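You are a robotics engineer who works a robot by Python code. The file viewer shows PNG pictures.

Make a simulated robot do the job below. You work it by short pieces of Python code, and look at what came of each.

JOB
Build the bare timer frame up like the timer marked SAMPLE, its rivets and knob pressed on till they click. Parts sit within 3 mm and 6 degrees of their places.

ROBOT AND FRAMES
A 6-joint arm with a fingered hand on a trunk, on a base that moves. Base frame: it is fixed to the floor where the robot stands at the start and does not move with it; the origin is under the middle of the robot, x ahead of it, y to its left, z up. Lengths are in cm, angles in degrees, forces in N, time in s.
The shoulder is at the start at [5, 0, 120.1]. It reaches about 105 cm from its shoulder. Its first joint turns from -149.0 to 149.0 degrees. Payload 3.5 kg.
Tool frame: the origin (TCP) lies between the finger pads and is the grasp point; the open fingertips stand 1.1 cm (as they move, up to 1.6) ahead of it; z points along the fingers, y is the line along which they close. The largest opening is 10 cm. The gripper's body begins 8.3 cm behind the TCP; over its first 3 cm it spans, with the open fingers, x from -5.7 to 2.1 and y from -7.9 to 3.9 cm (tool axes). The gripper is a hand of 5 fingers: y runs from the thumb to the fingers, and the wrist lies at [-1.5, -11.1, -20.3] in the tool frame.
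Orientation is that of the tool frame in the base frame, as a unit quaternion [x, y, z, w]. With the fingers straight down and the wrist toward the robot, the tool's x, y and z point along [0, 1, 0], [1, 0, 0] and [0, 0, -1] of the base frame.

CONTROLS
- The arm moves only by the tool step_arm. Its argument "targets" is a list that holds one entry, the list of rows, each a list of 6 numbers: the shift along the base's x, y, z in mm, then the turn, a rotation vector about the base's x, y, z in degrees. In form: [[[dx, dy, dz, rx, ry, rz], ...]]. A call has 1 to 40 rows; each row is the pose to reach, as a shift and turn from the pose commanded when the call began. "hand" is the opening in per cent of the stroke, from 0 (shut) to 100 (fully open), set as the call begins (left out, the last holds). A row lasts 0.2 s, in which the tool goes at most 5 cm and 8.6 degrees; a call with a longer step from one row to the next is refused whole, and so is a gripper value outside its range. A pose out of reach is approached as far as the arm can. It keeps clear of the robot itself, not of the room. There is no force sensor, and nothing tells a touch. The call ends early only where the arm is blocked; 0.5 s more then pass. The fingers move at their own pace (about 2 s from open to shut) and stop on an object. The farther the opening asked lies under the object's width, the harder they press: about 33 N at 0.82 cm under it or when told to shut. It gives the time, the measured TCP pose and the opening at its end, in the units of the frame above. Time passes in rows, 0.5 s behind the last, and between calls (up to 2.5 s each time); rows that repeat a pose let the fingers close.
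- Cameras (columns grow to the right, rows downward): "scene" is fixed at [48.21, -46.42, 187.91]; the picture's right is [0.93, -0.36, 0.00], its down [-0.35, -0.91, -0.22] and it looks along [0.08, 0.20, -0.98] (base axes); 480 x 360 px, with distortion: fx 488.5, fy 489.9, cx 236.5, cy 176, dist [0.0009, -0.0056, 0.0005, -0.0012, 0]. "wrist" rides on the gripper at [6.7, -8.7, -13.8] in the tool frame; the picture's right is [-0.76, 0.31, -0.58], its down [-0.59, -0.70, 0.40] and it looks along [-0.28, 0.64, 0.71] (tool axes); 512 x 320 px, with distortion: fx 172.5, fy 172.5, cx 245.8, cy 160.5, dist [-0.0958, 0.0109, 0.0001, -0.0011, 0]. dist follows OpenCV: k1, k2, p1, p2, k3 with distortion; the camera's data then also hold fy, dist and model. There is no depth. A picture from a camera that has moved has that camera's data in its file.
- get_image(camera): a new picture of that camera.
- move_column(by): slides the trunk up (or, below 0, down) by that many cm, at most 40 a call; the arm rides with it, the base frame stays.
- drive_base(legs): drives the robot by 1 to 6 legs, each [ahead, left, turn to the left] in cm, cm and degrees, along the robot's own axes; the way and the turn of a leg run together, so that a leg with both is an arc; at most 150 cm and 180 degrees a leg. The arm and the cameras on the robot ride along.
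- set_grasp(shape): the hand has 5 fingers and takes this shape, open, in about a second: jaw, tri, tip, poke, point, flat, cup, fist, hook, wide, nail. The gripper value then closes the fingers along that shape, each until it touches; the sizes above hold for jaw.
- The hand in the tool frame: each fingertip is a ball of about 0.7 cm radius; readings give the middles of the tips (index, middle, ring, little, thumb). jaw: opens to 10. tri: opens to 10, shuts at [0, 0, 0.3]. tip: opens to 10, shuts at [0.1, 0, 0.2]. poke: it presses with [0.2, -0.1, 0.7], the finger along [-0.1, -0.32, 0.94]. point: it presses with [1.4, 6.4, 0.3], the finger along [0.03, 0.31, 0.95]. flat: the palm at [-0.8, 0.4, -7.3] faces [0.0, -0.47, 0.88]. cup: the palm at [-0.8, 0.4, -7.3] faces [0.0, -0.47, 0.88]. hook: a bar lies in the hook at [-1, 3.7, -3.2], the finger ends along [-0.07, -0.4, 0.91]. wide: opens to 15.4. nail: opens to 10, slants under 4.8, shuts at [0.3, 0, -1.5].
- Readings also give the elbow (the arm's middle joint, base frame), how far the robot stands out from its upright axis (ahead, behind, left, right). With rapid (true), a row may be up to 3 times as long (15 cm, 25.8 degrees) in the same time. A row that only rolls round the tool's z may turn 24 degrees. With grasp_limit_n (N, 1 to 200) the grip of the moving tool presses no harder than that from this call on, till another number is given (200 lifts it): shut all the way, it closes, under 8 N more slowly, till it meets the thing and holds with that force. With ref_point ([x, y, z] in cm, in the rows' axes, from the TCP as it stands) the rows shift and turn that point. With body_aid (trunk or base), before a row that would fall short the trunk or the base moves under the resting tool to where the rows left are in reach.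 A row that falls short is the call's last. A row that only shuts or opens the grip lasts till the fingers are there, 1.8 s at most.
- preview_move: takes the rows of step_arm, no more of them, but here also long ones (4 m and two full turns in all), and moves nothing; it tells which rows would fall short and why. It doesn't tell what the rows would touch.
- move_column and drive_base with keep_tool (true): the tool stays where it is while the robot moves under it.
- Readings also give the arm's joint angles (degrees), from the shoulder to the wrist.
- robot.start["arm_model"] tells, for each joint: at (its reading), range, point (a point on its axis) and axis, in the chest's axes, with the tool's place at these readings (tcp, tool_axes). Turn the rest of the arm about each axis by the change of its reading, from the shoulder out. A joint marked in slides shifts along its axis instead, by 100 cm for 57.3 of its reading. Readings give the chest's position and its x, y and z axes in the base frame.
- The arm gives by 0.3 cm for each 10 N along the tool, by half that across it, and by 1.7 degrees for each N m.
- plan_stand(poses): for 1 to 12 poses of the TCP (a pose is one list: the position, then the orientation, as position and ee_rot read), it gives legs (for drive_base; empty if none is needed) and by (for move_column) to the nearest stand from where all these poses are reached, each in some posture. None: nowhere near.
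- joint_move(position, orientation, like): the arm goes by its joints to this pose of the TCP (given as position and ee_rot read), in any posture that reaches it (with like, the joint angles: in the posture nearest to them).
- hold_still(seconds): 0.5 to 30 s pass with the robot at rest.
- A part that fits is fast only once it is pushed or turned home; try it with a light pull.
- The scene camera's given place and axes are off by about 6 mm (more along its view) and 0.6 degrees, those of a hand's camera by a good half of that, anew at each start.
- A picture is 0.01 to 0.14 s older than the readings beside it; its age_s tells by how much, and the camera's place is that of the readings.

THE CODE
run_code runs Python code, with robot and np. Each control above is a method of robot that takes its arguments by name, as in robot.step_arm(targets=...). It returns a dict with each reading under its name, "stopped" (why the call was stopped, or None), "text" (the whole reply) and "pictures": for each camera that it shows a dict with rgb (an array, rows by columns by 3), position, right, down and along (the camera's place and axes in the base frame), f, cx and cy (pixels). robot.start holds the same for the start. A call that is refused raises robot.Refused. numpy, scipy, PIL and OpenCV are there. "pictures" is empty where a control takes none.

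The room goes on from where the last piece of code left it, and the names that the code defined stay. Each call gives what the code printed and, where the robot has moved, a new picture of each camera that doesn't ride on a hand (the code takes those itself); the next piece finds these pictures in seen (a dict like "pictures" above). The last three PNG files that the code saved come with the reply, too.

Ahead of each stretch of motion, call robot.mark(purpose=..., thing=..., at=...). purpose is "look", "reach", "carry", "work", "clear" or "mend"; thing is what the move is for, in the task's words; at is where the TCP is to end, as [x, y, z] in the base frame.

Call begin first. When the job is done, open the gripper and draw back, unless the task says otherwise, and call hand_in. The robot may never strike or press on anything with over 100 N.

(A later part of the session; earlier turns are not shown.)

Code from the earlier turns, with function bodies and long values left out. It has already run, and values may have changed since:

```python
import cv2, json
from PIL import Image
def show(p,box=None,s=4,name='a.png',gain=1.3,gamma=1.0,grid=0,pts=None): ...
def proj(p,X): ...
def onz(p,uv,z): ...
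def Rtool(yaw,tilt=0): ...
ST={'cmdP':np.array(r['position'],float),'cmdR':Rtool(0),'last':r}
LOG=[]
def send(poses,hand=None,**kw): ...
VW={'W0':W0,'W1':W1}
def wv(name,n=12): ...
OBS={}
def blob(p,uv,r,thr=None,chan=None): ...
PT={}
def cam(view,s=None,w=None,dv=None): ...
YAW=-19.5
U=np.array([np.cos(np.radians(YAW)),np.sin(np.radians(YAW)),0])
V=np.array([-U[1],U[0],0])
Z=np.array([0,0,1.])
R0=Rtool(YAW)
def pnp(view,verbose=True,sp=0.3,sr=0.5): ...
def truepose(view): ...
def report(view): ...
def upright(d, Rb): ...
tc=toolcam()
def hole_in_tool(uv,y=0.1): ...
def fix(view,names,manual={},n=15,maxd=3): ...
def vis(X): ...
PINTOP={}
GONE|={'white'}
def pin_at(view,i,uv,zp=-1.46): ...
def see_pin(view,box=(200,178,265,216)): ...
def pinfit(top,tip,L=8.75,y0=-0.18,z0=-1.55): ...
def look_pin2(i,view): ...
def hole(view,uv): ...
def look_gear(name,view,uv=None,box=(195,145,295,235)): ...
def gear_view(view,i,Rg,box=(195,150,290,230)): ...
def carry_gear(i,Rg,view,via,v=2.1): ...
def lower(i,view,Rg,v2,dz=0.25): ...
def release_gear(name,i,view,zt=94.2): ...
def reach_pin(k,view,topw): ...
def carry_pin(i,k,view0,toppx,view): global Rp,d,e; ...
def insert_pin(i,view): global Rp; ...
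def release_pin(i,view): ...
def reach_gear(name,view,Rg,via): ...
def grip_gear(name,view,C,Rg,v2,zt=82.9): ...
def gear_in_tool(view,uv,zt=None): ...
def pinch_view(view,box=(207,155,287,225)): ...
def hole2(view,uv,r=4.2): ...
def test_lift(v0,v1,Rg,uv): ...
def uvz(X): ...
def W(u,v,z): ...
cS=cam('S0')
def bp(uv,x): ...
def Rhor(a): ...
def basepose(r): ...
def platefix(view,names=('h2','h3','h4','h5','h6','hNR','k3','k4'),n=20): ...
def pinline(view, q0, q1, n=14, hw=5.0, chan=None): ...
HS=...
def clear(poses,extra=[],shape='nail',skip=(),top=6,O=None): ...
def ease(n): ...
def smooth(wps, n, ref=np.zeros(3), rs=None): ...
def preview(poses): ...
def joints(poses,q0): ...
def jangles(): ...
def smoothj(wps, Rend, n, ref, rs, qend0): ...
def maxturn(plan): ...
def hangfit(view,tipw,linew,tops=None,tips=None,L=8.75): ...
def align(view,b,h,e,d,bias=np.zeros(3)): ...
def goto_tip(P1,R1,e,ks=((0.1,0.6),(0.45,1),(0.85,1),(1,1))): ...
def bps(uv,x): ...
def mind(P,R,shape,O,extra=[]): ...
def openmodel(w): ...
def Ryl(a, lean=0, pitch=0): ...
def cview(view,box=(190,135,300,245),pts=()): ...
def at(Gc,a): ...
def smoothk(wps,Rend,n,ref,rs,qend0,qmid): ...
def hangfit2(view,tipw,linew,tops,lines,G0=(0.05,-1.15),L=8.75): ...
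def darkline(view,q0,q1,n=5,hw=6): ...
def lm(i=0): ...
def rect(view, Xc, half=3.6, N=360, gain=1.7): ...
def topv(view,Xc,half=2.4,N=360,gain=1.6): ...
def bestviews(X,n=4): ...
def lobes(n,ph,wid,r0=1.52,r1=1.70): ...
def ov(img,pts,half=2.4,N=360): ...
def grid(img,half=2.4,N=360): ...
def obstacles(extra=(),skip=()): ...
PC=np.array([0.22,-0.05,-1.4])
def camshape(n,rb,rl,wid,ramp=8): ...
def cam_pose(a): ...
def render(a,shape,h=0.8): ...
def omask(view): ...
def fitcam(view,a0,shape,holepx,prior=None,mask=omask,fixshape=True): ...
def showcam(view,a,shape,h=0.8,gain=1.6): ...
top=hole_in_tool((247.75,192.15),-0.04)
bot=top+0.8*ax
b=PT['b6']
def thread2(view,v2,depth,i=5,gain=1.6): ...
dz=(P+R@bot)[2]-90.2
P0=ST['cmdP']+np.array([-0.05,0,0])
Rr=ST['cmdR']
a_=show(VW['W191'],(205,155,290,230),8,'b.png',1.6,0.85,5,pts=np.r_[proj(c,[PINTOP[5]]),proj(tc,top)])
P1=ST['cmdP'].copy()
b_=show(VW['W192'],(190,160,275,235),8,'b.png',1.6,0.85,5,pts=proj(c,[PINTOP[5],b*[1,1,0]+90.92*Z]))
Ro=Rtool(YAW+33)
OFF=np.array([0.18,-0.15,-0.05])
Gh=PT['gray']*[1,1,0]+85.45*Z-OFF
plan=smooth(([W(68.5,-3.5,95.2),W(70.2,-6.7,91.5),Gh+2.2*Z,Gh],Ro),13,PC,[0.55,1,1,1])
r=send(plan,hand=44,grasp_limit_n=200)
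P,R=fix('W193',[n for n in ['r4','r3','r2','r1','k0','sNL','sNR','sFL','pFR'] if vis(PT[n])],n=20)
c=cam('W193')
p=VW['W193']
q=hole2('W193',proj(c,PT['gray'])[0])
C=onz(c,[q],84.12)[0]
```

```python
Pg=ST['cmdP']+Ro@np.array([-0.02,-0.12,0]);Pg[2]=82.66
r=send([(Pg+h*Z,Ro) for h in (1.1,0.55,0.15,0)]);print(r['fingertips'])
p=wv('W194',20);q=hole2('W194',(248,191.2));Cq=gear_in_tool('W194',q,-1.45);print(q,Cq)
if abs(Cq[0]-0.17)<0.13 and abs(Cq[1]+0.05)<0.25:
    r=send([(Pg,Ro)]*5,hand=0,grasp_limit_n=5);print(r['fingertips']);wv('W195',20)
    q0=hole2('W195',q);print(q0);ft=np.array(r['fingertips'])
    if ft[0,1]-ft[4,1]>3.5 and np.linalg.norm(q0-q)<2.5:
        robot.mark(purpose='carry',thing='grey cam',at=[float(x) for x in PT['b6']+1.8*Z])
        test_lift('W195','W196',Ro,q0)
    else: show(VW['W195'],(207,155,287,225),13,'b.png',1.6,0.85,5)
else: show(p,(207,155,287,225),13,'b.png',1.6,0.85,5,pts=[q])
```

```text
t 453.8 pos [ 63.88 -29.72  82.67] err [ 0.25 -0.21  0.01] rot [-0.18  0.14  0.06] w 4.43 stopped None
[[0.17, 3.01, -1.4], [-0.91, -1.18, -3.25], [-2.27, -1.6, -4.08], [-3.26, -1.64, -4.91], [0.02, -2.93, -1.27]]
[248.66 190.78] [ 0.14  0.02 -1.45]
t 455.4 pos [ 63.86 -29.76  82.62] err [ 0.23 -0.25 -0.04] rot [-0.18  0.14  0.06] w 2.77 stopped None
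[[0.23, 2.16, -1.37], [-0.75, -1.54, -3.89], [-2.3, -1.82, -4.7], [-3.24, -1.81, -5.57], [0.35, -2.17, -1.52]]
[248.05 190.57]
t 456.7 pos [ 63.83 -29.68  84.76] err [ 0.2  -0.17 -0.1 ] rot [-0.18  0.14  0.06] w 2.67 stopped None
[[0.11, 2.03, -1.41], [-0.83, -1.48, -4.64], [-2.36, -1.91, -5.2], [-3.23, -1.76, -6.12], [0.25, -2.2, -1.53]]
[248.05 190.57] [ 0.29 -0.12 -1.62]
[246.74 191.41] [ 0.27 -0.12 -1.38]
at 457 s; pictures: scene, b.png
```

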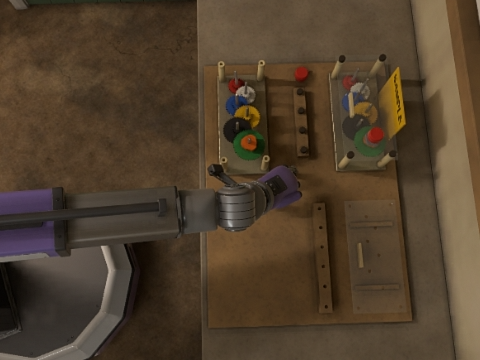

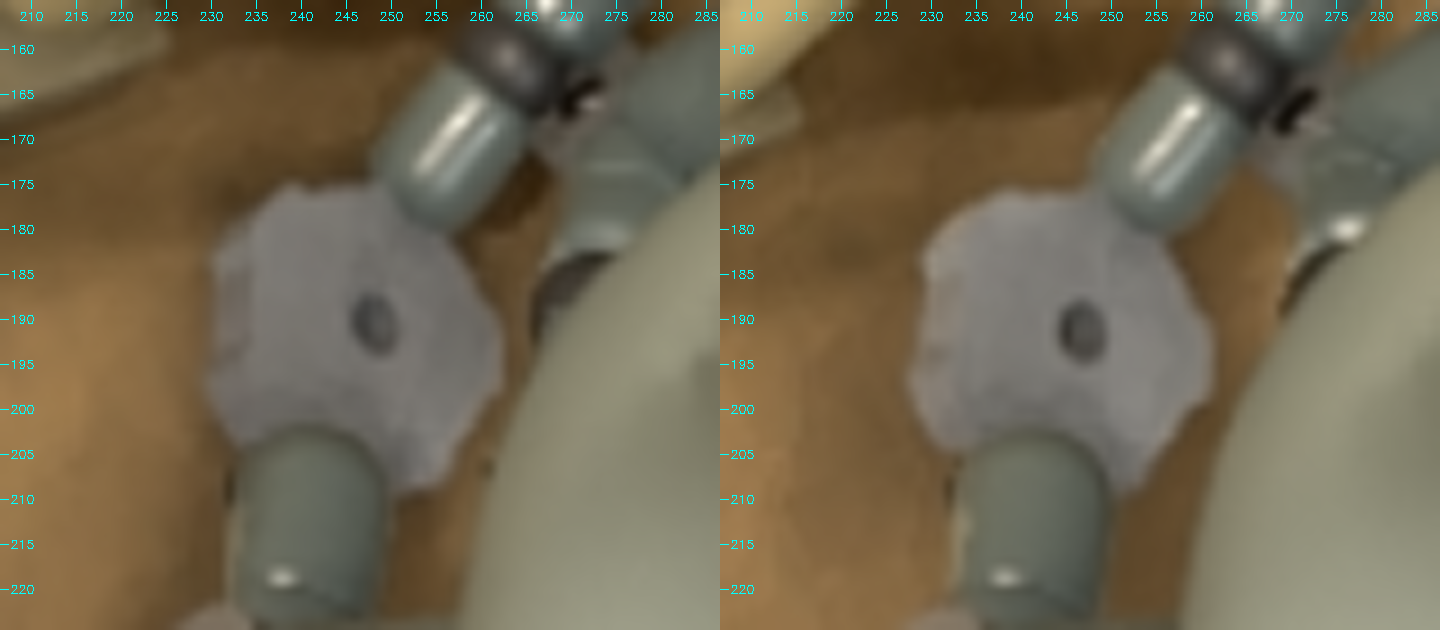

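```python
GONE.add('gray')
top=hole_in_tool((246.8,191.4),-0.04);ax=np.array([-0.02,0.03,1]);ax/=np.linalg.norm(ax);bot=top+0.8*ax;print(top,bot)
Rg=upright(ax,Rtool(YAW+68));OFF=np.array([0.22,-0.1,-0.05])
T=PINTOP[5]+0.65*Z-OFF;B0=ST['cmdP']+ST['cmdR']@bot
plan=smooth(([W(70.2,-6.5,90),W(68.8,-4.2,93.9),T+W(1.0,-1.5,1.0),T+0.5*Z,T],Rg),14,bot,[0.1,0.5,1,1,1])
CAM=[(top+0.4*ax+np.array([np.cos(a)*1.35,np.sin(a)*1.35,0]),0.42) for a in np.linspace(0,2*np.pi,12,endpoint=False)]
clear(plan,CAM,shape='n30');assert maxturn(plan)<8.5
r=send(plan);print(r['fingertips'])
P,R=fix('W197',lm(),n=20);c=cam('W197')
print('hole-pin',P+R@bot-PINTOP[5]);q=hole2('W197',(246.8,191.4));print(q)
show(VW['W197'],(195,150,290,230),11,'b.png',1.6,0.85,5,pts=np.r_[proj(c,[PINTOP[5],b+2.2*Z]),proj(tc,top)])
```

```text
[ 0.21 -0.04 -1.27] [ 0.19 -0.02 -0.47]
max step 1.95 max turn 7.0
[('pin6', (0.75, 13, (-1.2, -0.0, -0.9))), ('pNR', (1.7, 5, (1.4, 0.6, -0.9))), ('pin5', (2.12, 13, (1.4, 0.6, -0.9))), ('tray', (2.32, 0, (-0.5, 1.1, -0.9))), ('base', (2.5, 0, (1.4, 0.6, -0.9))), ('table', (3.22, 0, (-0.5, 1.1, -0.9)))]
t 460.0 pos [ 62.1  -20.07  93.16] err [ 0.35 -0.26 -0.12] rot [-0.11  0.21  0.03] w 2.67 stopped None
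[[0.11, 2.03, -1.41], [-0.83, -1.48, -4.64], [-2.36, -1.91, -5.2], [-3.23, -1.76, -6.12], [0.25, -2.2, -1.53]]
W197 dv [-0.12  0.11  0.01  0.01  0.01  0.  ] sd [0.02 0.02 0.05 0.1  0.1  0.07] rms 0.18
{'pFL': (-0.2, -0.2), 'pFR': (0.1, 0.2), 'pNL': (-0.0, -0.1)}
W197 true [ 61.94 -19.96  93.2 ] true-cmd [ 0.2  -0.15 -0.07] rot [-0.18  0.11  0.02] read-cmd [ 0.35 -0.26 -0.12]
hole-pin [-0.02 -0.05  0.62]
[246.87 191.1 ]
at 460 s; pictures: scene, b.png
```

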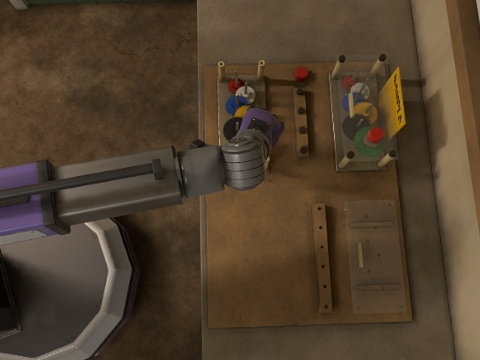

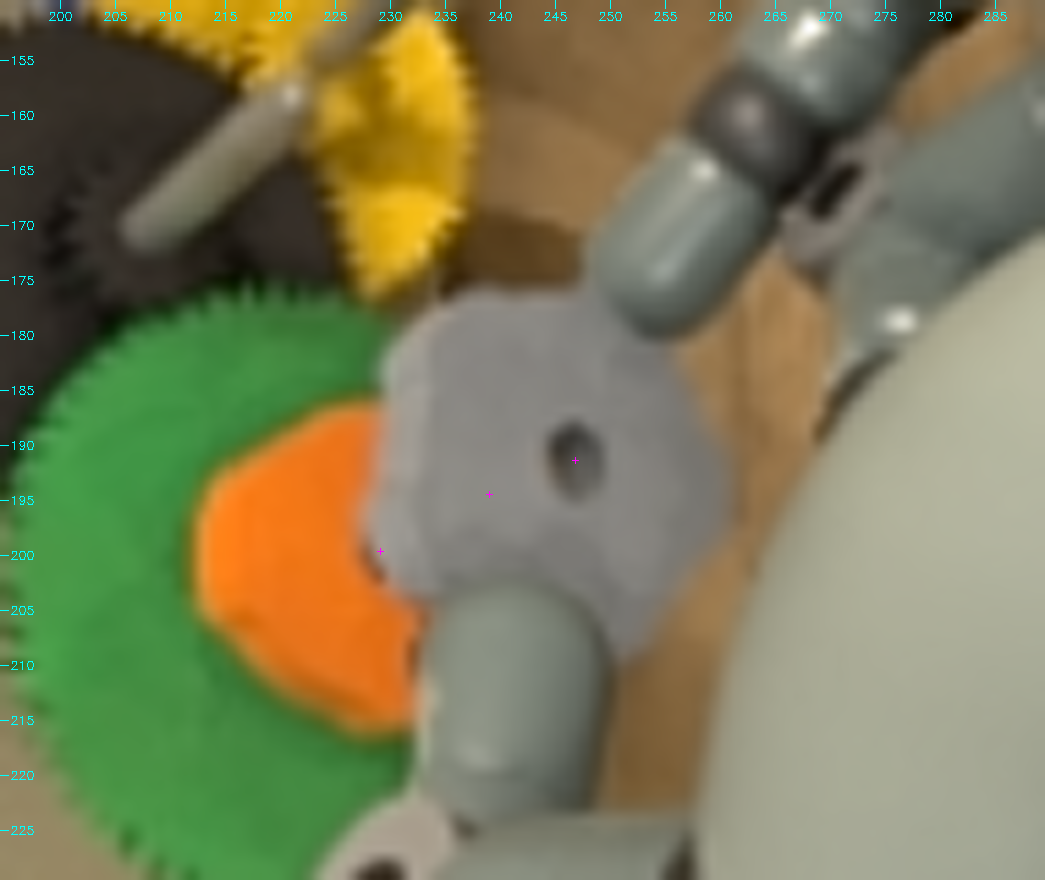

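```python
thread2('W197','W198',0.8)
```

```text
off [-0.02 -0.05  0.62]
t 461.5 pos [ 61.93 -19.93  91.86] err [ 0.16 -0.17  0.01] rot [-0.11  0.21  0.03] w 2.68 stopped None
[[0.29, 1.93, -1.4], [-0.83, -1.48, -4.64], [-2.36, -1.91, -5.2], [-3.23, -1.76, -6.12], [0.25, -2.2, -1.53]]
W198 dv [-0.08 -0.01 -0.    0.01  0.05 -0.02] sd [0.03 0.02 0.05 0.1  0.1  0.07] rms 0.45
{'pFL': (-0.2, -0.7), 'pFR': (0.0, 0.7), 'pNL': (0.0, -0.0), 'sFL': (-0.1, 0.8)}
W198 true [ 61.93 -19.86  91.82] true-cmd [ 0.16 -0.11 -0.04] rot [-0.13  0.15  0.1 ] read-cmd [ 0.16 -0.17  0.01]
hole-pin [-0.03  0.04 -0.76]
at 461 s; pictures: scene, b.png
```

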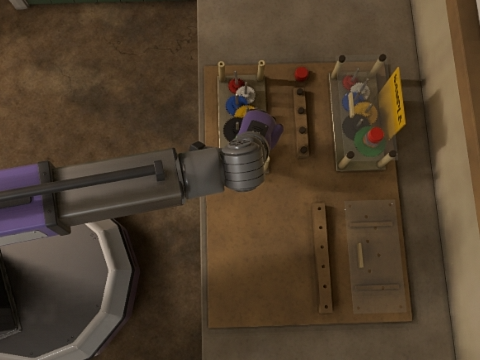

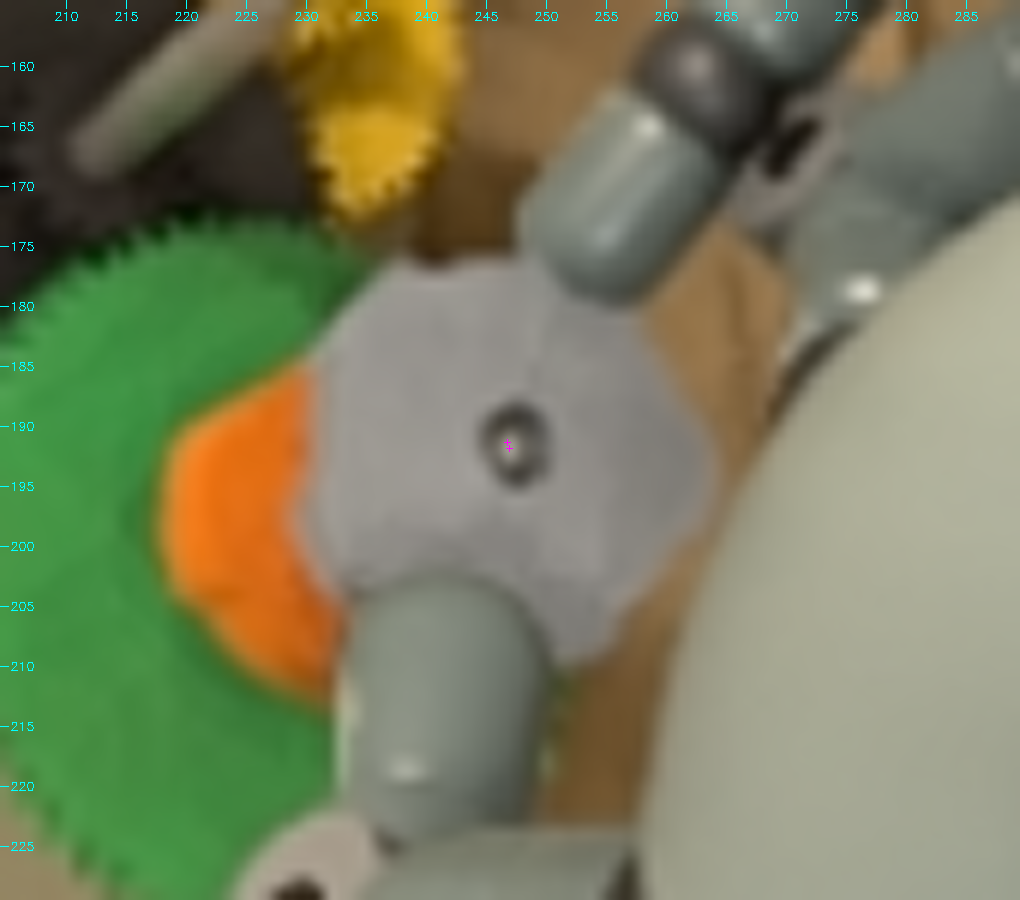

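```python
P,R=truepose('W198');dz=(P+R@bot)[2]-91.05;P0=ST['cmdP'].copy();Rr=ST['cmdR']
r=send([(P0-k*dz*Z,Rr) for k in (0.2,0.6,0.9,1)]);print(r['fingertips'])
P1=ST['cmdP'].copy()
robot.mark(purpose='clear',thing='grey cam',at=[float(x) for x in P1+3.5*Z])
r=send([(P1+h*Z,Rr) for h in (0,0,0.15,0.9,2.1,3.1,3.5)],hand=42,grasp_limit_n=200);print(r['fingertips'])
fix('W199',lm(),n=25);c=cam('W199')
show(VW['W199'],(150,60,290,260),6,'b.png',1.6,0.85,10,pts=proj(c,[PT['b%d'%i]*[1,1,0]+93.05*Z for i in range(1,7)]+[b*[1,1,0]+91.72*Z]))
Image.fromarray(np.hstack([grid(ov(topv('W199',b*[1,1,0]+91.72*Z),lobes(5,0,17))),rect('W199',b*[1,1,0]+91*Z)])).save('c.png')
```

```text
t 462.4 pos [ 62.08 -19.91  90.8 ] err [ 0.31 -0.15  0.19] rot [-0.11  0.21  0.03] w 2.73 stopped None
[[0.17, 2.05, -1.41], [-0.83, -1.48, -4.64], [-2.36, -1.91, -5.2], [-3.23, -1.76, -6.12], [0.25, -2.2, -1.53]]
t 465.2 pos [ 62.02 -19.91  94.13] err [ 0.25 -0.15  0.02] rot [-0.11  0.21  0.03] w 4.24 stopped None
[[0.11, 2.87, -1.4], [-0.98, -1.17, -3.12], [-2.3, -1.68, -4.17], [-3.3, -1.55, -4.95], [0.17, -2.9, -1.34]]
W199 dv [-0.09 -0.03 -0.03 -0.   -0.02 -0.03] sd [0.03 0.02 0.05 0.1  0.1  0.08] rms 0.17
{'pFL': (0.0, 0.3), 'pFR': (0.2, -0.2), 'pNL': (-0.2, -0.0)}
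W199 true [ 61.93 -19.74  94.14] true-cmd [0.16 0.02 0.02] rot [-0.12  0.02  0.11] read-cmd [ 0.25 -0.15  0.02]
at 465 s; pictures: scene, b.png, c.png
```

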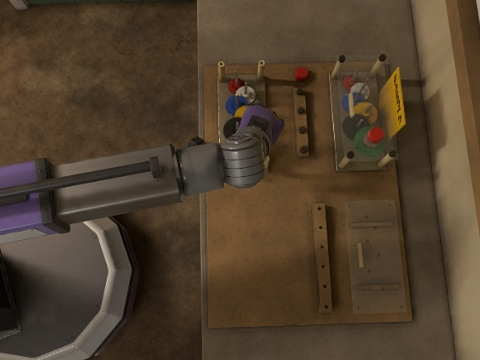

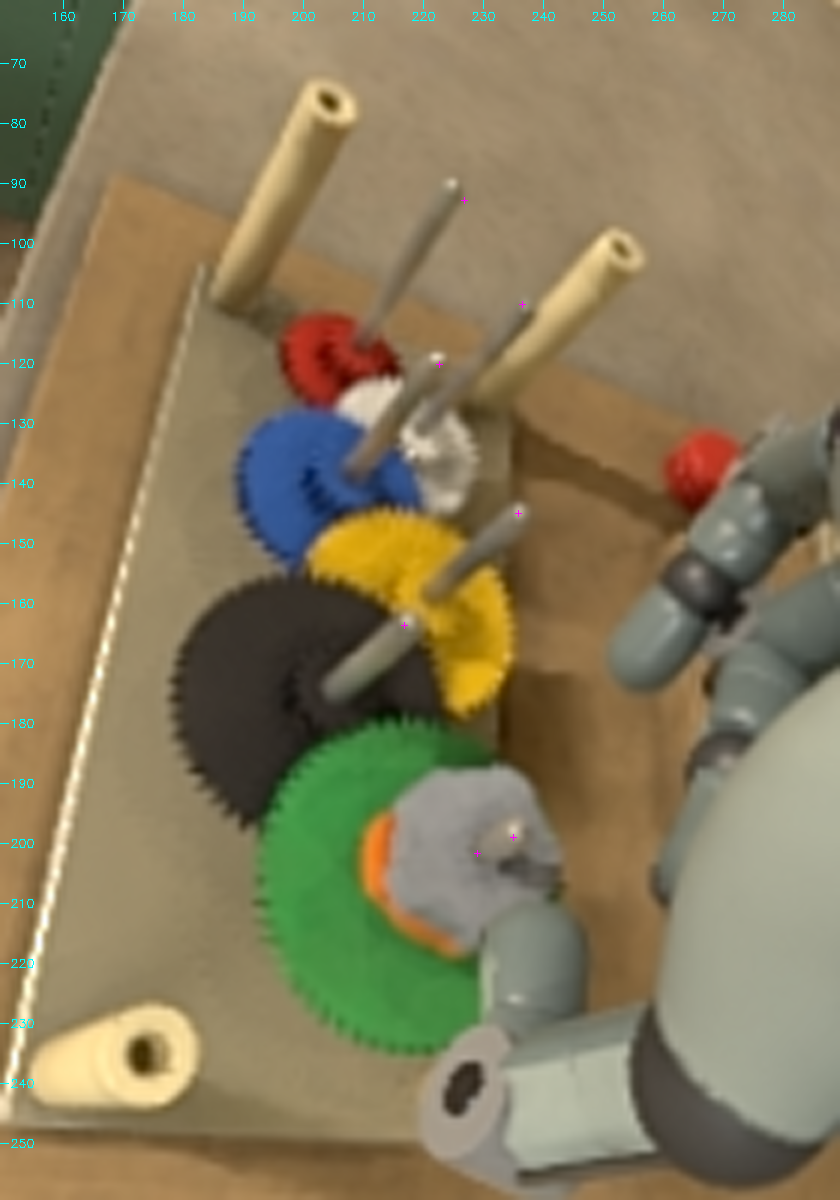

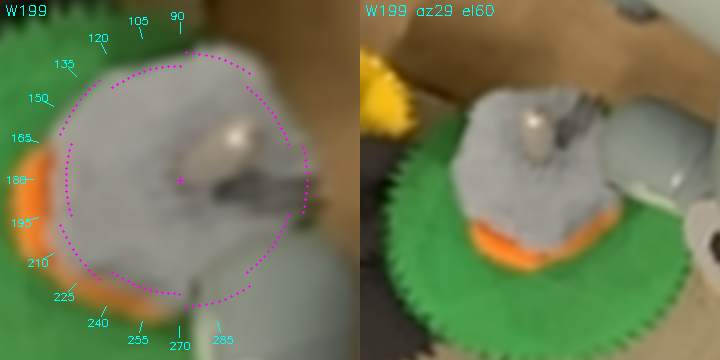

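```python
c=cam('W199');S=VW['S175']
t1=[];t2=[]
for i in range(6):
    X=PT['b%d'%(i+1)]*[1,1,0]+93.05*Z
    q=proj(c,X)[0];t1.append(show(VW['W199'],(int(q[0])-7,int(q[1])-7,int(q[0])+8,int(q[1])+8),16,'b.png',1.6,0.9,5,pts=[q]))
    q=proj(cS,X)[0];t2.append(show(S,(int(q[0])-7,int(q[1])-7,int(q[0])+8,int(q[1])+8),16,'b.png',1.6,0.9,5,pts=[q]))
Image.fromarray(np.vstack([np.hstack(t1),np.hstack(t2)])).save('b.png')
def topv2(view,Xc,half=0.9,N=300,gain=1.8):
    img=topv(view,Xc,half,N,gain)
    for rr in (0.25,0.35,0.45): cv2.circle(img,(N//2,N//2),int(rr/half*N/2),(255,0,255),1) if rr==0.35 else None
    return img
Image.fromarray(np.vstack([np.hstack([topv2(v,PT[n]) for n in('h2','h3','h4','h5','hNL')]) for v in('W141','W145')])).save('c.png')
Hc=W(86.9,-21.3,85.8)
Image.fromarray(np.hstack([rect(v,Hc,3.6,450) for v in('W141','W145','W139')])).save('a.png')
```

```text
at 465 s; pictures: b.png, c.png, a.png
```

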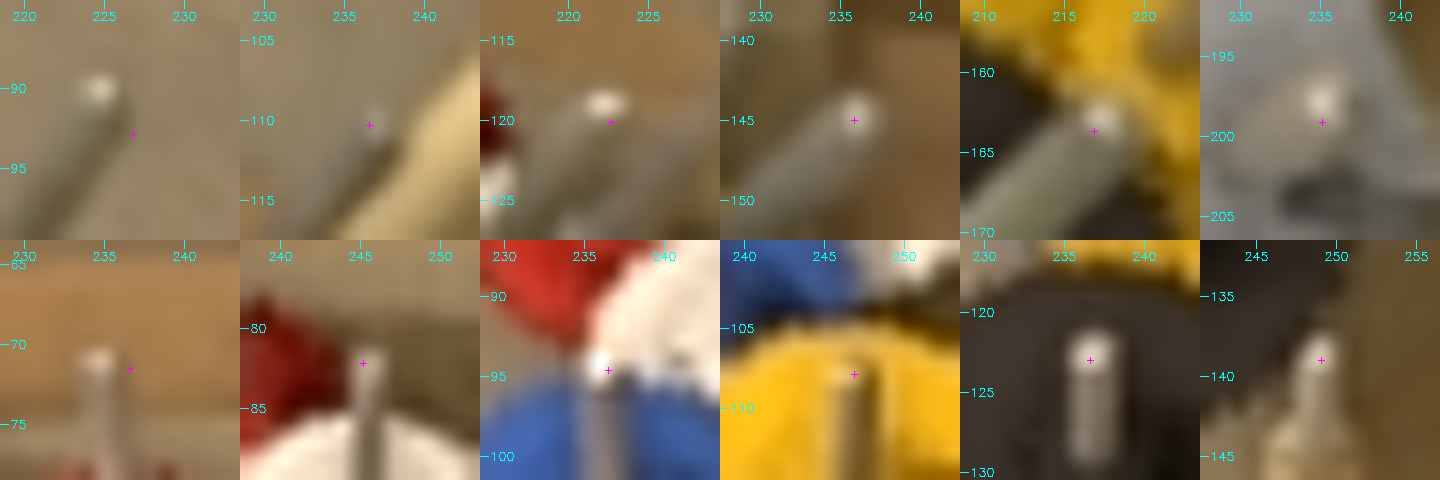

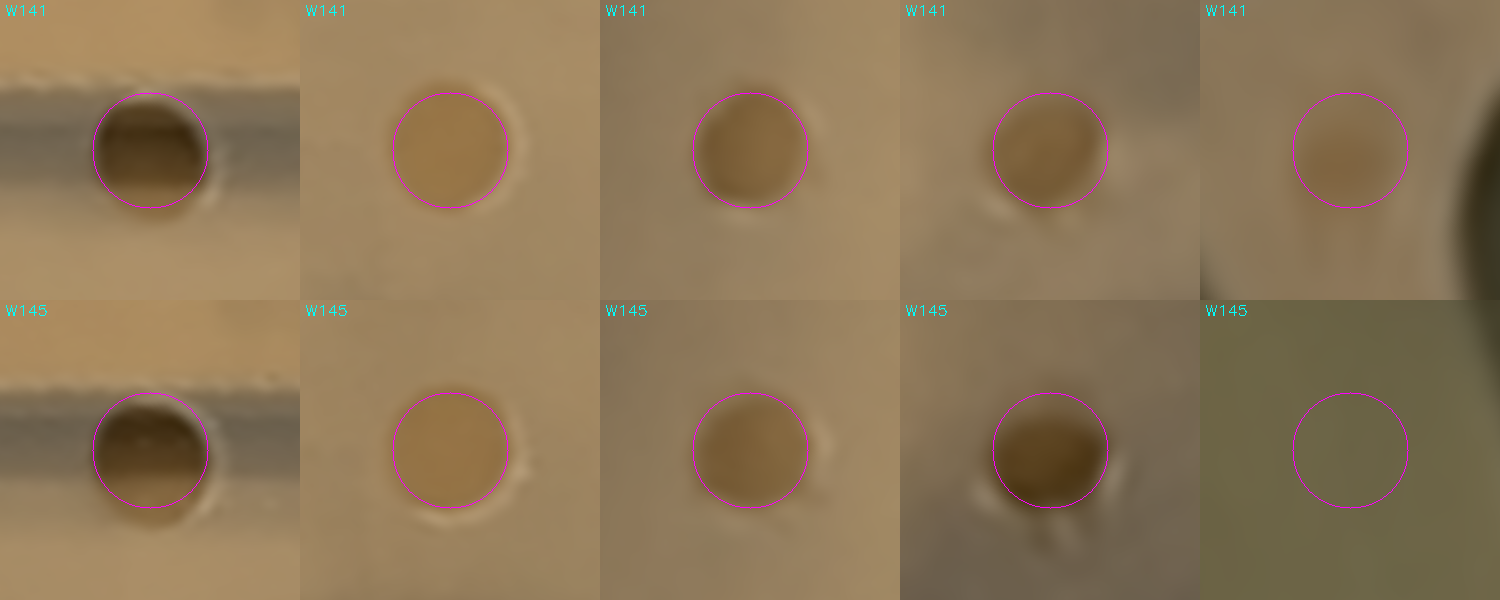

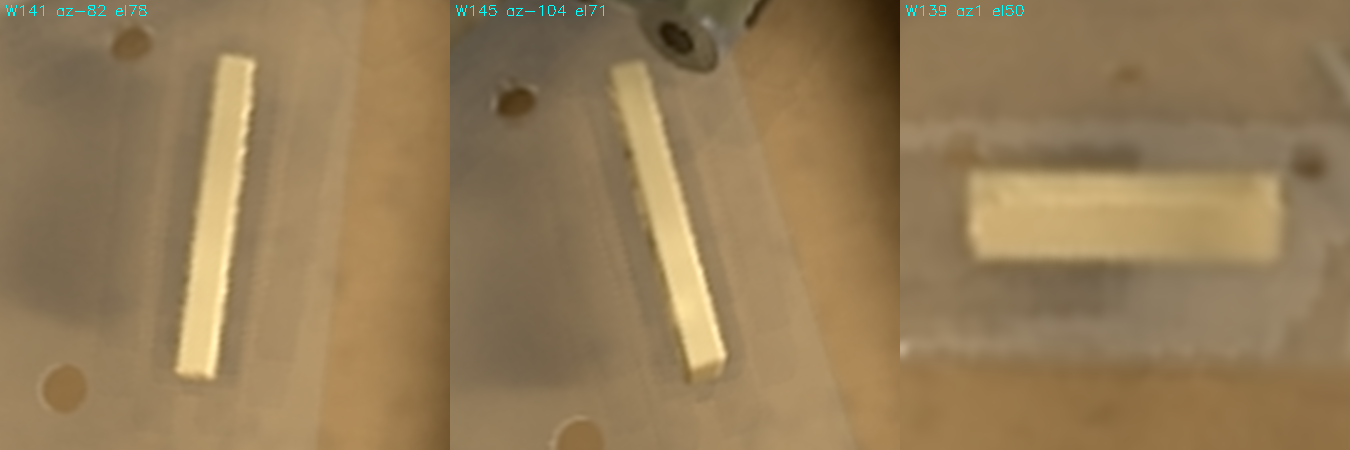

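```python
seen_=set()
for j,(P_,R_,r_) in enumerate(LOG):
    sh=r_.get('shape')
    if sh in('jaw','tri','tip','wide'):
        k=(sh,round(r_['grip_width'],1))
        if k not in seen_: seen_.add(k);print(j,sh,r_['grip_width'],r_['fingertips'])
Image.fromarray(np.hstack([grid_ for grid_ in [topv(v,W(86.9,-21.3,86.5),3.0,480,1.6) for v in('W141','W145','S175')]])).save('a.png')
```

```text
0 tip 3.17 [[0.02, 2.22, 0.4], [-0.86, -1.24, -3.19], [-2.34, -1.7, -4.09], [-3.29, -1.57, -4.94], [0.02, -2.32, 0.25]]
2 tip 2.53 [[0.02, 1.72, 0.29], [-0.86, -1.24, -3.19], [-2.41, -1.72, -4.03], [-3.26, -1.57, -4.82], [0.01, -1.79, 0.32]]
4 tip 0.29 [[0.12, 0.9, 0.22], [-0.87, -1.22, -3.47], [-2.34, -1.82, -4.63], [-3.11, -1.71, -5.55], [0.11, -0.73, 0.34]]
5 tip 0.01 [[0.18, 0.77, 0.12], [-0.81, -1.5, -4.93], [-2.24, -1.85, -5.48], [-3.2, -1.69, -6.24], [0.12, -0.83, 0.35]]
9 tip 1.59 [[0.11, 1.64, 0.41], [-0.76, -1.38, -4.09], [-2.28, -1.86, -4.77], [-3.14, -1.8, -5.75], [0.14, -1.65, 0.3]]
10 tip 2.83 [[-0.03, 2.37, 0.41], [-0.8, -1.08, -3.17], [-2.44, -1.55, -3.95], [-3.33, -1.56, -4.87], [-0.06, -2.48, 0.31]]
14 tip 2.6 [[-0.05, 2.13, 0.36], [-0.92, -1.17, -3.28], [-2.25, -1.74, -4.09], [-3.27, -1.61, -4.92], [0.0, -2.3, 0.33]]
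15 tip 2.32 [[0.02, 1.91, 0.38], [-0.92, -1.17, -3.28], [-2.25, -1.74, -4.09], [-3.27, -1.61, -4.92], [0.02, -1.97, 0.32]]
16 tip 1.98 [[0.04, 1.67, 0.26], [-0.93, -1.2, -3.28], [-2.25, -1.74, -4.09], [-3.39, -1.58, -4.97], [0.08, -1.31, 0.22]]
17 tip 1.89 [[0.11, 1.36, 0.32], [-0.76, -1.55, -4.63], [-2.39, -1.92, -5.23], [-3.13, -1.64, -6.24], [-0.01, -1.16, 0.2]]
20 tip 1.84 [[0.11, 1.36, 0.32], [-0.84, -1.57, -4.98], [-2.41, -2.05, -5.55], [-3.16, -1.71, -6.32], [0.1, -1.2, 0.19]]
22 tip 1.09 [[0.21, 1.37, 0.34], [-0.77, -1.59, -5.0], [-2.41, -2.05, -5.55], [-3.16, -1.71, -6.32], [0.12, -1.19, 0.23]]
23 tip 3.45 [[-0.03, 2.31, 0.46], [-0.93, -1.15, -3.34], [-2.31, -1.73, -4.05], [-3.3, -1.61, -4.92], [0.01, -2.43, 0.36]]
25 tip 2.06 [[0.08, 1.76, 0.34], [-0.87, -1.09, -3.18], [-2.31, -1.73, -4.05], [-3.3, -1.61, -4.92], [-0.12, -1.94, 0.3]]
27 tip 0.97 [[0.15, 1.58, 0.29], [-0.88, -1.06, -3.34], [-2.3, -1.71, -4.19], [-3.29, -1.62, -5.05], [0.16, -0.61, 0.35]]
31 tip 0.54 [[0.09, 1.17, 0.22], [-0.91, -1.19, -3.75], [-2.26, -1.95, -4.97], [-3.19, -1.76, -5.81], [0.12, -0.47, 0.3]]
32 tip 0.08 [[0.25, 0.69, 0.23], [-0.87, -1.29, -4.42], [-2.4, -1.89, -5.44], [-3.26, -1.68, -6.21], [0.28, 0.08, 0.09]]
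34 tip 1.32 [[0.12, 1.06, 0.16], [-0.87, -0.98, -3.59], [-2.34, -1.92, -5.03], [-3.07, -1.82, -5.99], [0.21, -0.01, 0.07]]
36 tip 1.54 [[0.12, 1.45, 0.32], [-0.87, -1.29, -3.19], [-2.42, -1.65, -3.97], [-3.31, -1.61, -4.89], [0.0, -1.6, 0.3]]
41 tip 0.42 [[0.23, 0.72, 0.22], [-0.86, -1.46, -3.65], [-2.25, -1.95, -4.7], [-3.11, -1.74, -5.67], [-0.05, -0.9, 0.26]]
45 tip 2.69 [[0.0, 1.91, 0.33], [-0.9, -1.16, -3.22], [-2.43, -1.69, -4.04], [-3.32, -1.64, -4.88], [-0.03, -1.95, 0.34]]
50 tip 0.64 [[0.1, 1.44, 0.3], [-0.96, -1.08, -3.32], [-2.41, -1.75, -4.11], [-3.29, -1.56, -4.94], [0.09, -0.71, 0.43]]
51 tip 5.85 [[-0.09, 3.51, 0.38], [-0.95, -1.09, -3.23], [-2.41, -1.75, -4.11], [-3.29, -1.56, -4.94], [-0.04, -3.62, 0.29]]
52 tip 4.06 [[0.01, 2.68, 0.43], [-0.96, -1.28, -3.55], [-2.29, -1.65, -4.39], [-3.26, -1.65, -5.03], [0.04, -2.68, 0.22]]
53 tip 3.99 [[-0.01, 3.41, 0.4], [-0.77, -1.69, -4.88], [-2.35, -1.98, -5.51], [-3.21, -1.69, -6.25], [0.03, -1.69, 0.31]]
56 tip 3.77 [[-0.03, 2.94, 0.38], [-0.76, -1.53, -4.06], [-2.25, -1.81, -4.91], [-3.22, -1.72, -5.6], [0.13, -1.1, 0.24]]
57 tip 6.96 [[-0.01, 4.12, 0.27], [-0.91, -1.21, -3.18], [-2.28, -1.73, -4.09], [-3.31, -1.55, -4.76], [-0.01, -4.28, 0.32]]
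59 tri 3.09 [[0.97, 2.14, 0.39], [-0.89, 2.07, 0.4], [-2.28, -1.73, -4.09], [-3.31, -1.55, -4.76], [0.01, -2.61, 0.3]]
60 tri 2.62 [[0.82, 2.07, 0.4], [-0.93, 1.86, 0.46], [-2.28, -1.73, -4.09], [-3.28, -1.56, -4.91], [-0.03, -2.03, 0.25]]
61 tri 1.94 [[0.79, 1.1, 0.29], [-0.98, 1.77, 0.35], [-2.28, -1.73, -4.09], [-3.28, -1.56, -4.91], [0.03, -2.01, 0.29]]
62 tri 1.99 [[0.79, 1.1, 0.29], [-0.92, 1.9, 0.51], [-2.26, -2.0, -5.26], [-3.09, -1.75, -6.11], [-0.04, -1.85, 0.23]]
67 tri 2.96 [[0.83, 2.3, 0.44], [-0.81, 2.24, 0.37], [-2.28, -1.71, -4.15], [-3.25, -1.67, -4.92], [0.01, -2.31, 0.3]]
71 tip 1.4 [[0.09, 1.37, 0.37], [-0.92, -1.19, -3.18], [-2.36, -1.68, -4.05], [-3.27, -1.66, -4.94], [0.03, -1.44, 0.29]]
77 jaw 1.7 [[0.58, 1.39, 0.31], [-1.09, 1.42, 0.33], [-2.69, 1.51, -0.01], [-4.28, 1.72, -1.13], [0.02, -1.69, 0.32]]
78 jaw 0.0 [[0.51, 0.95, 0.39], [-1.12, 0.35, 0.26], [-2.77, 0.1, 0.05], [-4.4, 0.28, -1.3], [0.04, -0.29, 0.25]]
85 tri 1.12 [[0.88, 1.45, 0.37], [-0.92, 1.34, 0.39], [-2.44, -1.57, -4.12], [-3.32, -1.66, -4.87], [-0.1, -1.44, 0.22]]
88 tip 2.17 [[0.11, 1.35, 0.35], [-0.95, -1.17, -3.25], [-2.31, -1.75, -4.06], [-3.32, -1.66, -4.87], [-0.05, -1.33, 0.12]]
101 tri 2.54 [[0.9, 2.03, 0.45], [-0.85, 1.94, 0.42], [-2.33, -1.69, -4.13], [-3.28, -1.68, -4.93], [-0.08, -2.11, 0.27]]
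103 tri 1.51 [[0.96, 1.33, 0.32], [-0.96, 1.56, 0.29], [-2.32, -1.81, -4.56], [-3.2, -1.73, -5.48], [0.04, -1.77, 0.31]]
104 tri 0.03 [[0.84, 0.57, 0.19], [-0.93, 0.51, 0.41], [-2.32, -1.69, -4.04], [-3.34, -1.42, -4.83], [0.02, -0.48, 0.32]]
105 tri 2.71 [[0.86, 2.11, 0.42], [-0.86, 2.1, 0.43], [-2.43, -1.69, -3.99], [-3.31, -1.58, -4.82], [-0.02, -2.11, 0.27]]
106 tri 2.79 [[0.86, 2.11, 0.42], [-0.91, 2.2, 0.38], [-2.43, -1.69, -3.99], [-3.31, -1.58, -4.82], [-0.02, -1.95, 0.21]]
107 tri 1.68 [[0.92, 1.15, 0.28], [-0.9, 1.84, 0.19], [-2.32, -2.1, -5.15], [-3.1, -1.8, -6.01], [-0.03, -0.83, 0.13]]
111 tri 1.2 [[0.92, 1.16, 0.29], [-0.78, 1.18, 0.4], [-2.32, -1.87, -4.75], [-3.22, -1.73, -5.7], [-0.01, -1.36, 0.35]]
112 tri 0.92 [[0.92, 1.16, 0.29], [-0.78, 1.18, 0.4], [-2.28, -1.86, -4.94], [-3.22, -1.73, -5.7], [-0.01, -1.36, 0.35]]
at 465 s; pictures: a.png
```

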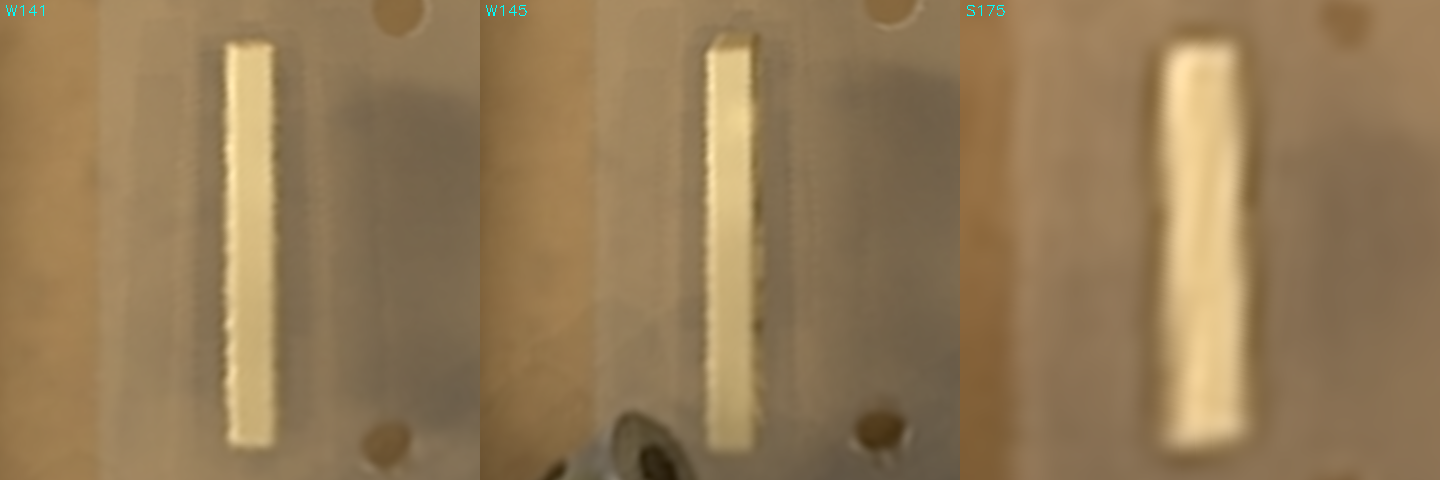

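```python
HS['tri']=[((0.88,1.9,0.35),0.68),((-0.9,1.9,0.4),0.68),((0.9,2.9,-1.3),0.7),((-0.9,2.9,-1.3),0.7),((0.9,3.7,-3.3),0.85),((-0.9,3.7,-3.3),0.85),((0,-2,0.3),0.75),((0,-3.5,-1.0),1.0),((-0.3,-4.7,-4.5),1.2)]+[s for s in HS['nail'][3:5]+HS['nail'][10:20]+HS['nail'][23:]]
HAND_=W(87.03,-21.36,86.5)
gp=HAND_*[1,1,0]+86.3*Z-R0@np.array([0,-0.03,0])
robot.mark(purpose='reach',thing='clear top plate',at=[float(x) for x in gp])
r=robot.set_grasp(shape='tri');ST['last']=r;print(r['fingertips'],r['stopped'])
OFF=np.array([0.15,-0.12,-0.05])
Gh=gp+1.6*Z-OFF
plan=smooth(([W(70,-3,96),W(82,-16.5,94.5),Gh+2.6*Z+W(-0.3,0.3,0),Gh],R0),19,np.zeros(3),[0.22,0.85,1,1])
clear(plan,shape='tri');preview(plan);assert maxturn(plan)<8.5
r=send(plan,hand=24,grasp_limit_n=200);print(r['fingertips'])
def platefix(view,names=('hFL','hFR','h1','h2','h3','h4','h5','k0','k1','k2','k3'),n=20):
    p=wv(view,n);c=cam(view)
    for nm in names:
        q0=proj(c,PT[nm])[0];dist=np.linalg.norm(PT[nm]-c['position'])
        if not(8<q0[0]<500 and 8<q0[1]<312) or not vis(PT[nm]): continue
        q=blob(p,q0,max(3,172*0.55/dist),chan=p['rgb'][...,2] if nm[0]=='h' else None)
        if np.linalg.norm(q-q0)<4: OBS[(view,nm)]=(q,0.5 if nm[0]=='h' else 0.3)
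    pnp(view,sp=0.15,sr=0.15);return report(view)
P,R=platefix('W200');c=cam('W200');p=VW['W200'];print('handle in tool',R.T@(HAND_-P))
show(p,(0,40,330,320),4,'a.png',1.5,0.9,20,pts=proj(c,[PT[n] for n in('hFL','hFR','h1','h2','h3','h4','h5','hNL')]+[HAND_+s*2.5*V+t*0.29*U for s in(-1,1) for t in(-1,1)]))
```

```text
[[0.8, 5.35, 0.2], [-0.94, 5.26, 0.36], [-2.3, -1.68, -4.17], [-3.3, -1.55, -4.95], [0.1, -5.71, 0.32]] None
max step 2.77 max turn 6.9
[('pin6', (0.9, 1, (0.9, 1.9, 0.4))), ('handle', (0.98, 18, (-0.9, 1.9, 0.4))), ('plate', (1.87, 18, (-0.9, 1.9, 0.4))), ('pin5', (2.01, 0, (0.9, 1.9, 0.4))), ('pNR', (2.56, 2, (0.0, -2.0, 0.3))), ('greenP', (3.18, 0, (-0.9, 1.9, 0.4)))]
every row is in reach
fingertips at the last pose, as now bent (base frame): [[80.3, -50.3, 87.8], [79.6, -51.8, 87.5], [72.7, -50.8, 92.0], [72.5, -51.9, 92.8], [69.7, -47.2, 87.6]]
t 470.3 pos [ 75.02 -49.23  87.9 ] err [ 0.23 -0.15 -0.05] rot [ 0.25  0.04 -0.04] w 2.32 stopped None
[[0.97, 1.87, 0.39], [-0.92, 1.81, 0.38], [-2.44, -1.69, -4.09], [-3.47, -1.6, -4.95], [-0.04, -2.02, 0.3]]
W200 dv [ 0.21  0.14  0.06 -0.04  0.1  -0.02] sd [0.02 0.02 0.05 0.15 0.15 0.1 ] rms 0.35
{'hFL': (-0.1, 0.6), 'hFR': (0.0, -0.5), 'h1': (-0.1, 0.2), 'h2': (-0.0, 0.6), 'h3': (-0.1, 0.5), 'k1': (-0.3, -0.5), 'k2': (0.0, -0.1), 'k3': (0.5, 0.1)}
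W200 true [ 75.07 -49.16  87.96] true-cmd [ 0.28 -0.09  0.01] rot [0.12 0.2  0.12] read-cmd [ 0.23 -0.15 -0.05]
handle in tool [-0.08 -0.14  1.46]
at 470 s; pictures: scene, a.png
```

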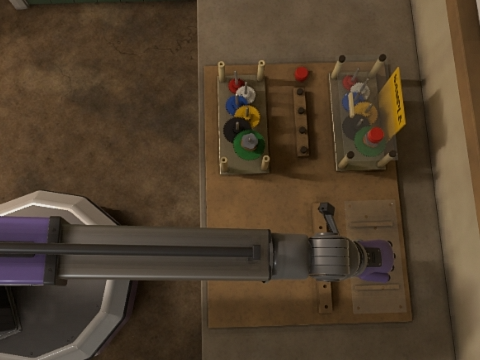

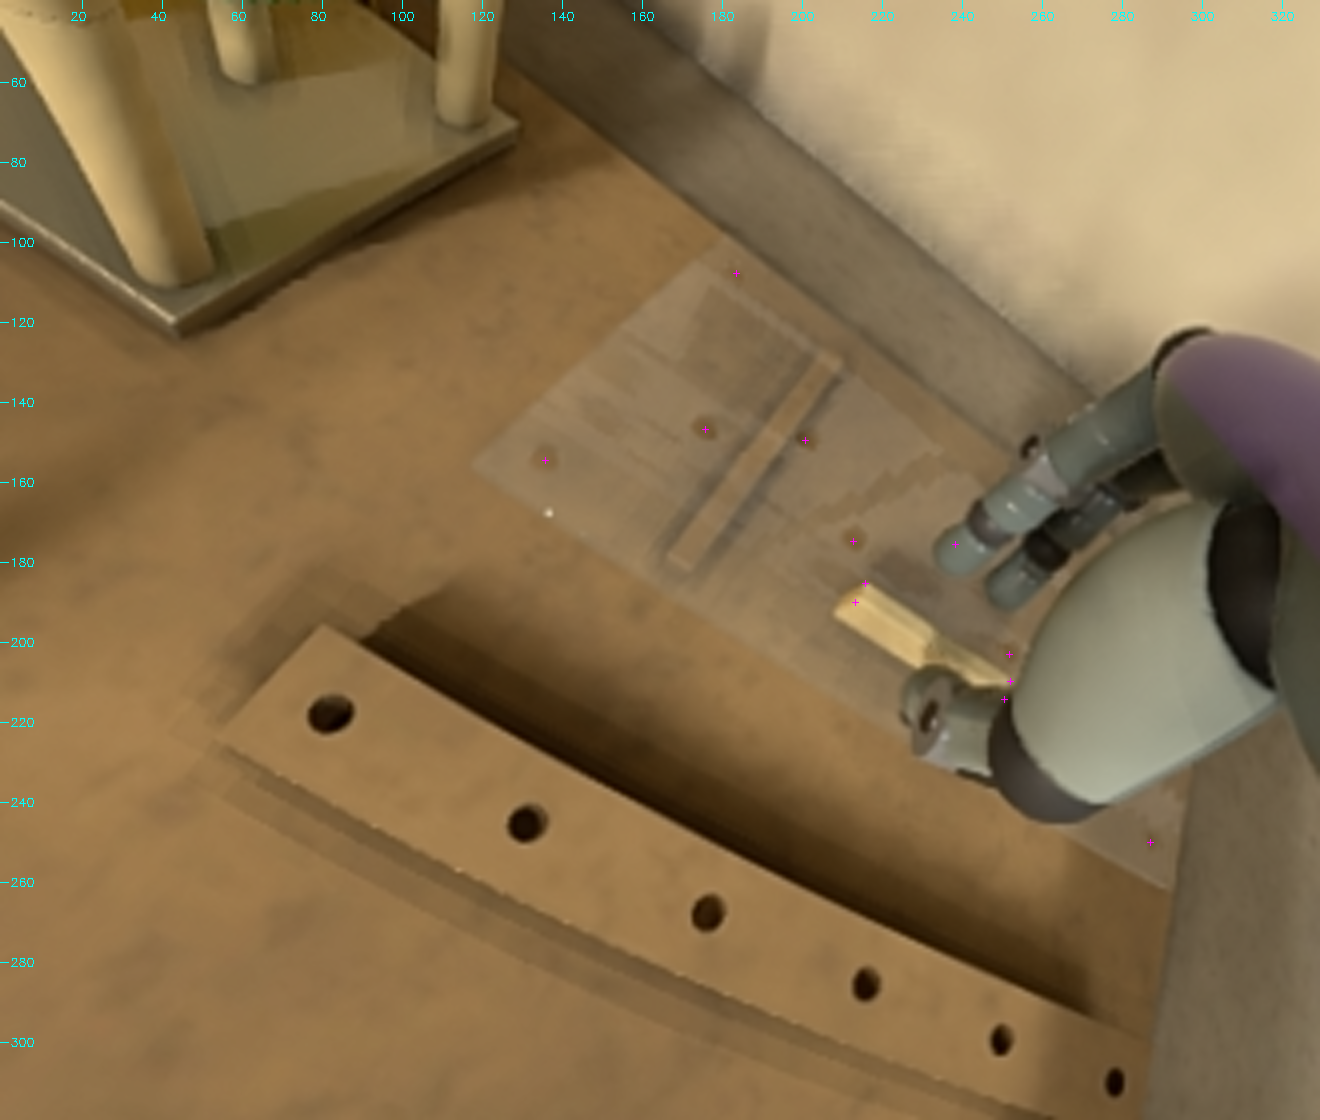

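```python
Pg=ST['cmdP']+R0@np.array([-0.08,-0.1,0]);Pg[2]=86.3
r=send([(Pg+h*Z,R0) for h in (1.3,0.65,0.2,0)]);print(r['fingertips'])
r=send([(Pg,R0)]*5,hand=0,grasp_limit_n=200);print(r['fingertips'])
P,R=platefix('W201');c=cam('W201');p=VW['W201'];print('handle in tool',R.T@(HAND_-P))
show(p,(110,80,320,270),6,'a.png',1.6,0.9,20,pts=proj(c,[PT[n] for n in('hFL','hFR','h1','h2','h3','h4','h5','hNL')]+[HAND_+s*2.5*V+t*0.29*U for s in(-1,1) for t in(-1,1)]))
```

```text
t 471.3 pos [ 74.96 -49.23  86.26] err [ 0.29 -0.11 -0.04] rot [ 0.25  0.04 -0.04] w 2.32 stopped None
[[0.97, 1.87, 0.39], [-0.92, 1.81, 0.38], [-2.44, -1.69, -4.09], [-3.47, -1.6, -4.95], [-0.04, -2.02, 0.3]]
t 473.7 pos [ 74.96 -49.21  86.23] err [ 0.29 -0.09 -0.07] rot [ 0.16 -0.03 -0.04] w 0.0 stopped None
[[0.84, 0.86, 0.21], [-0.91, 0.71, 0.39], [-2.31, -2.03, -5.16], [-3.1, -1.69, -6.06], [0.08, -0.68, 0.19]]
W201 dv [ 0.09 -0.03  0.14 -0.02  0.53  0.11] sd [0.02 0.01 0.04 0.15 0.28 0.1 ] rms 1.15
{'hFL': (-0.9, 3.5), 'hFR': (-1.7, -0.9), 'h1': (-0.9, 1.1), 'h2': (0.4, 1.6), 'h3': (0.1, 0.8), 'k0': (-0.2, -1.0), 'k1': (0.1, -0.2), 'k2': (0.2, 0.0), 'k3': (0.5, 0.1)}
W201 true [ 74.95 -49.14  86.24] true-cmd [ 0.28 -0.02 -0.06] rot [0.17 0.66 0.26] read-cmd [ 0.29 -0.09 -0.07]
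handle in tool [-0.06 -0.02 -0.26]
at 474 s; pictures: scene, a.png
```

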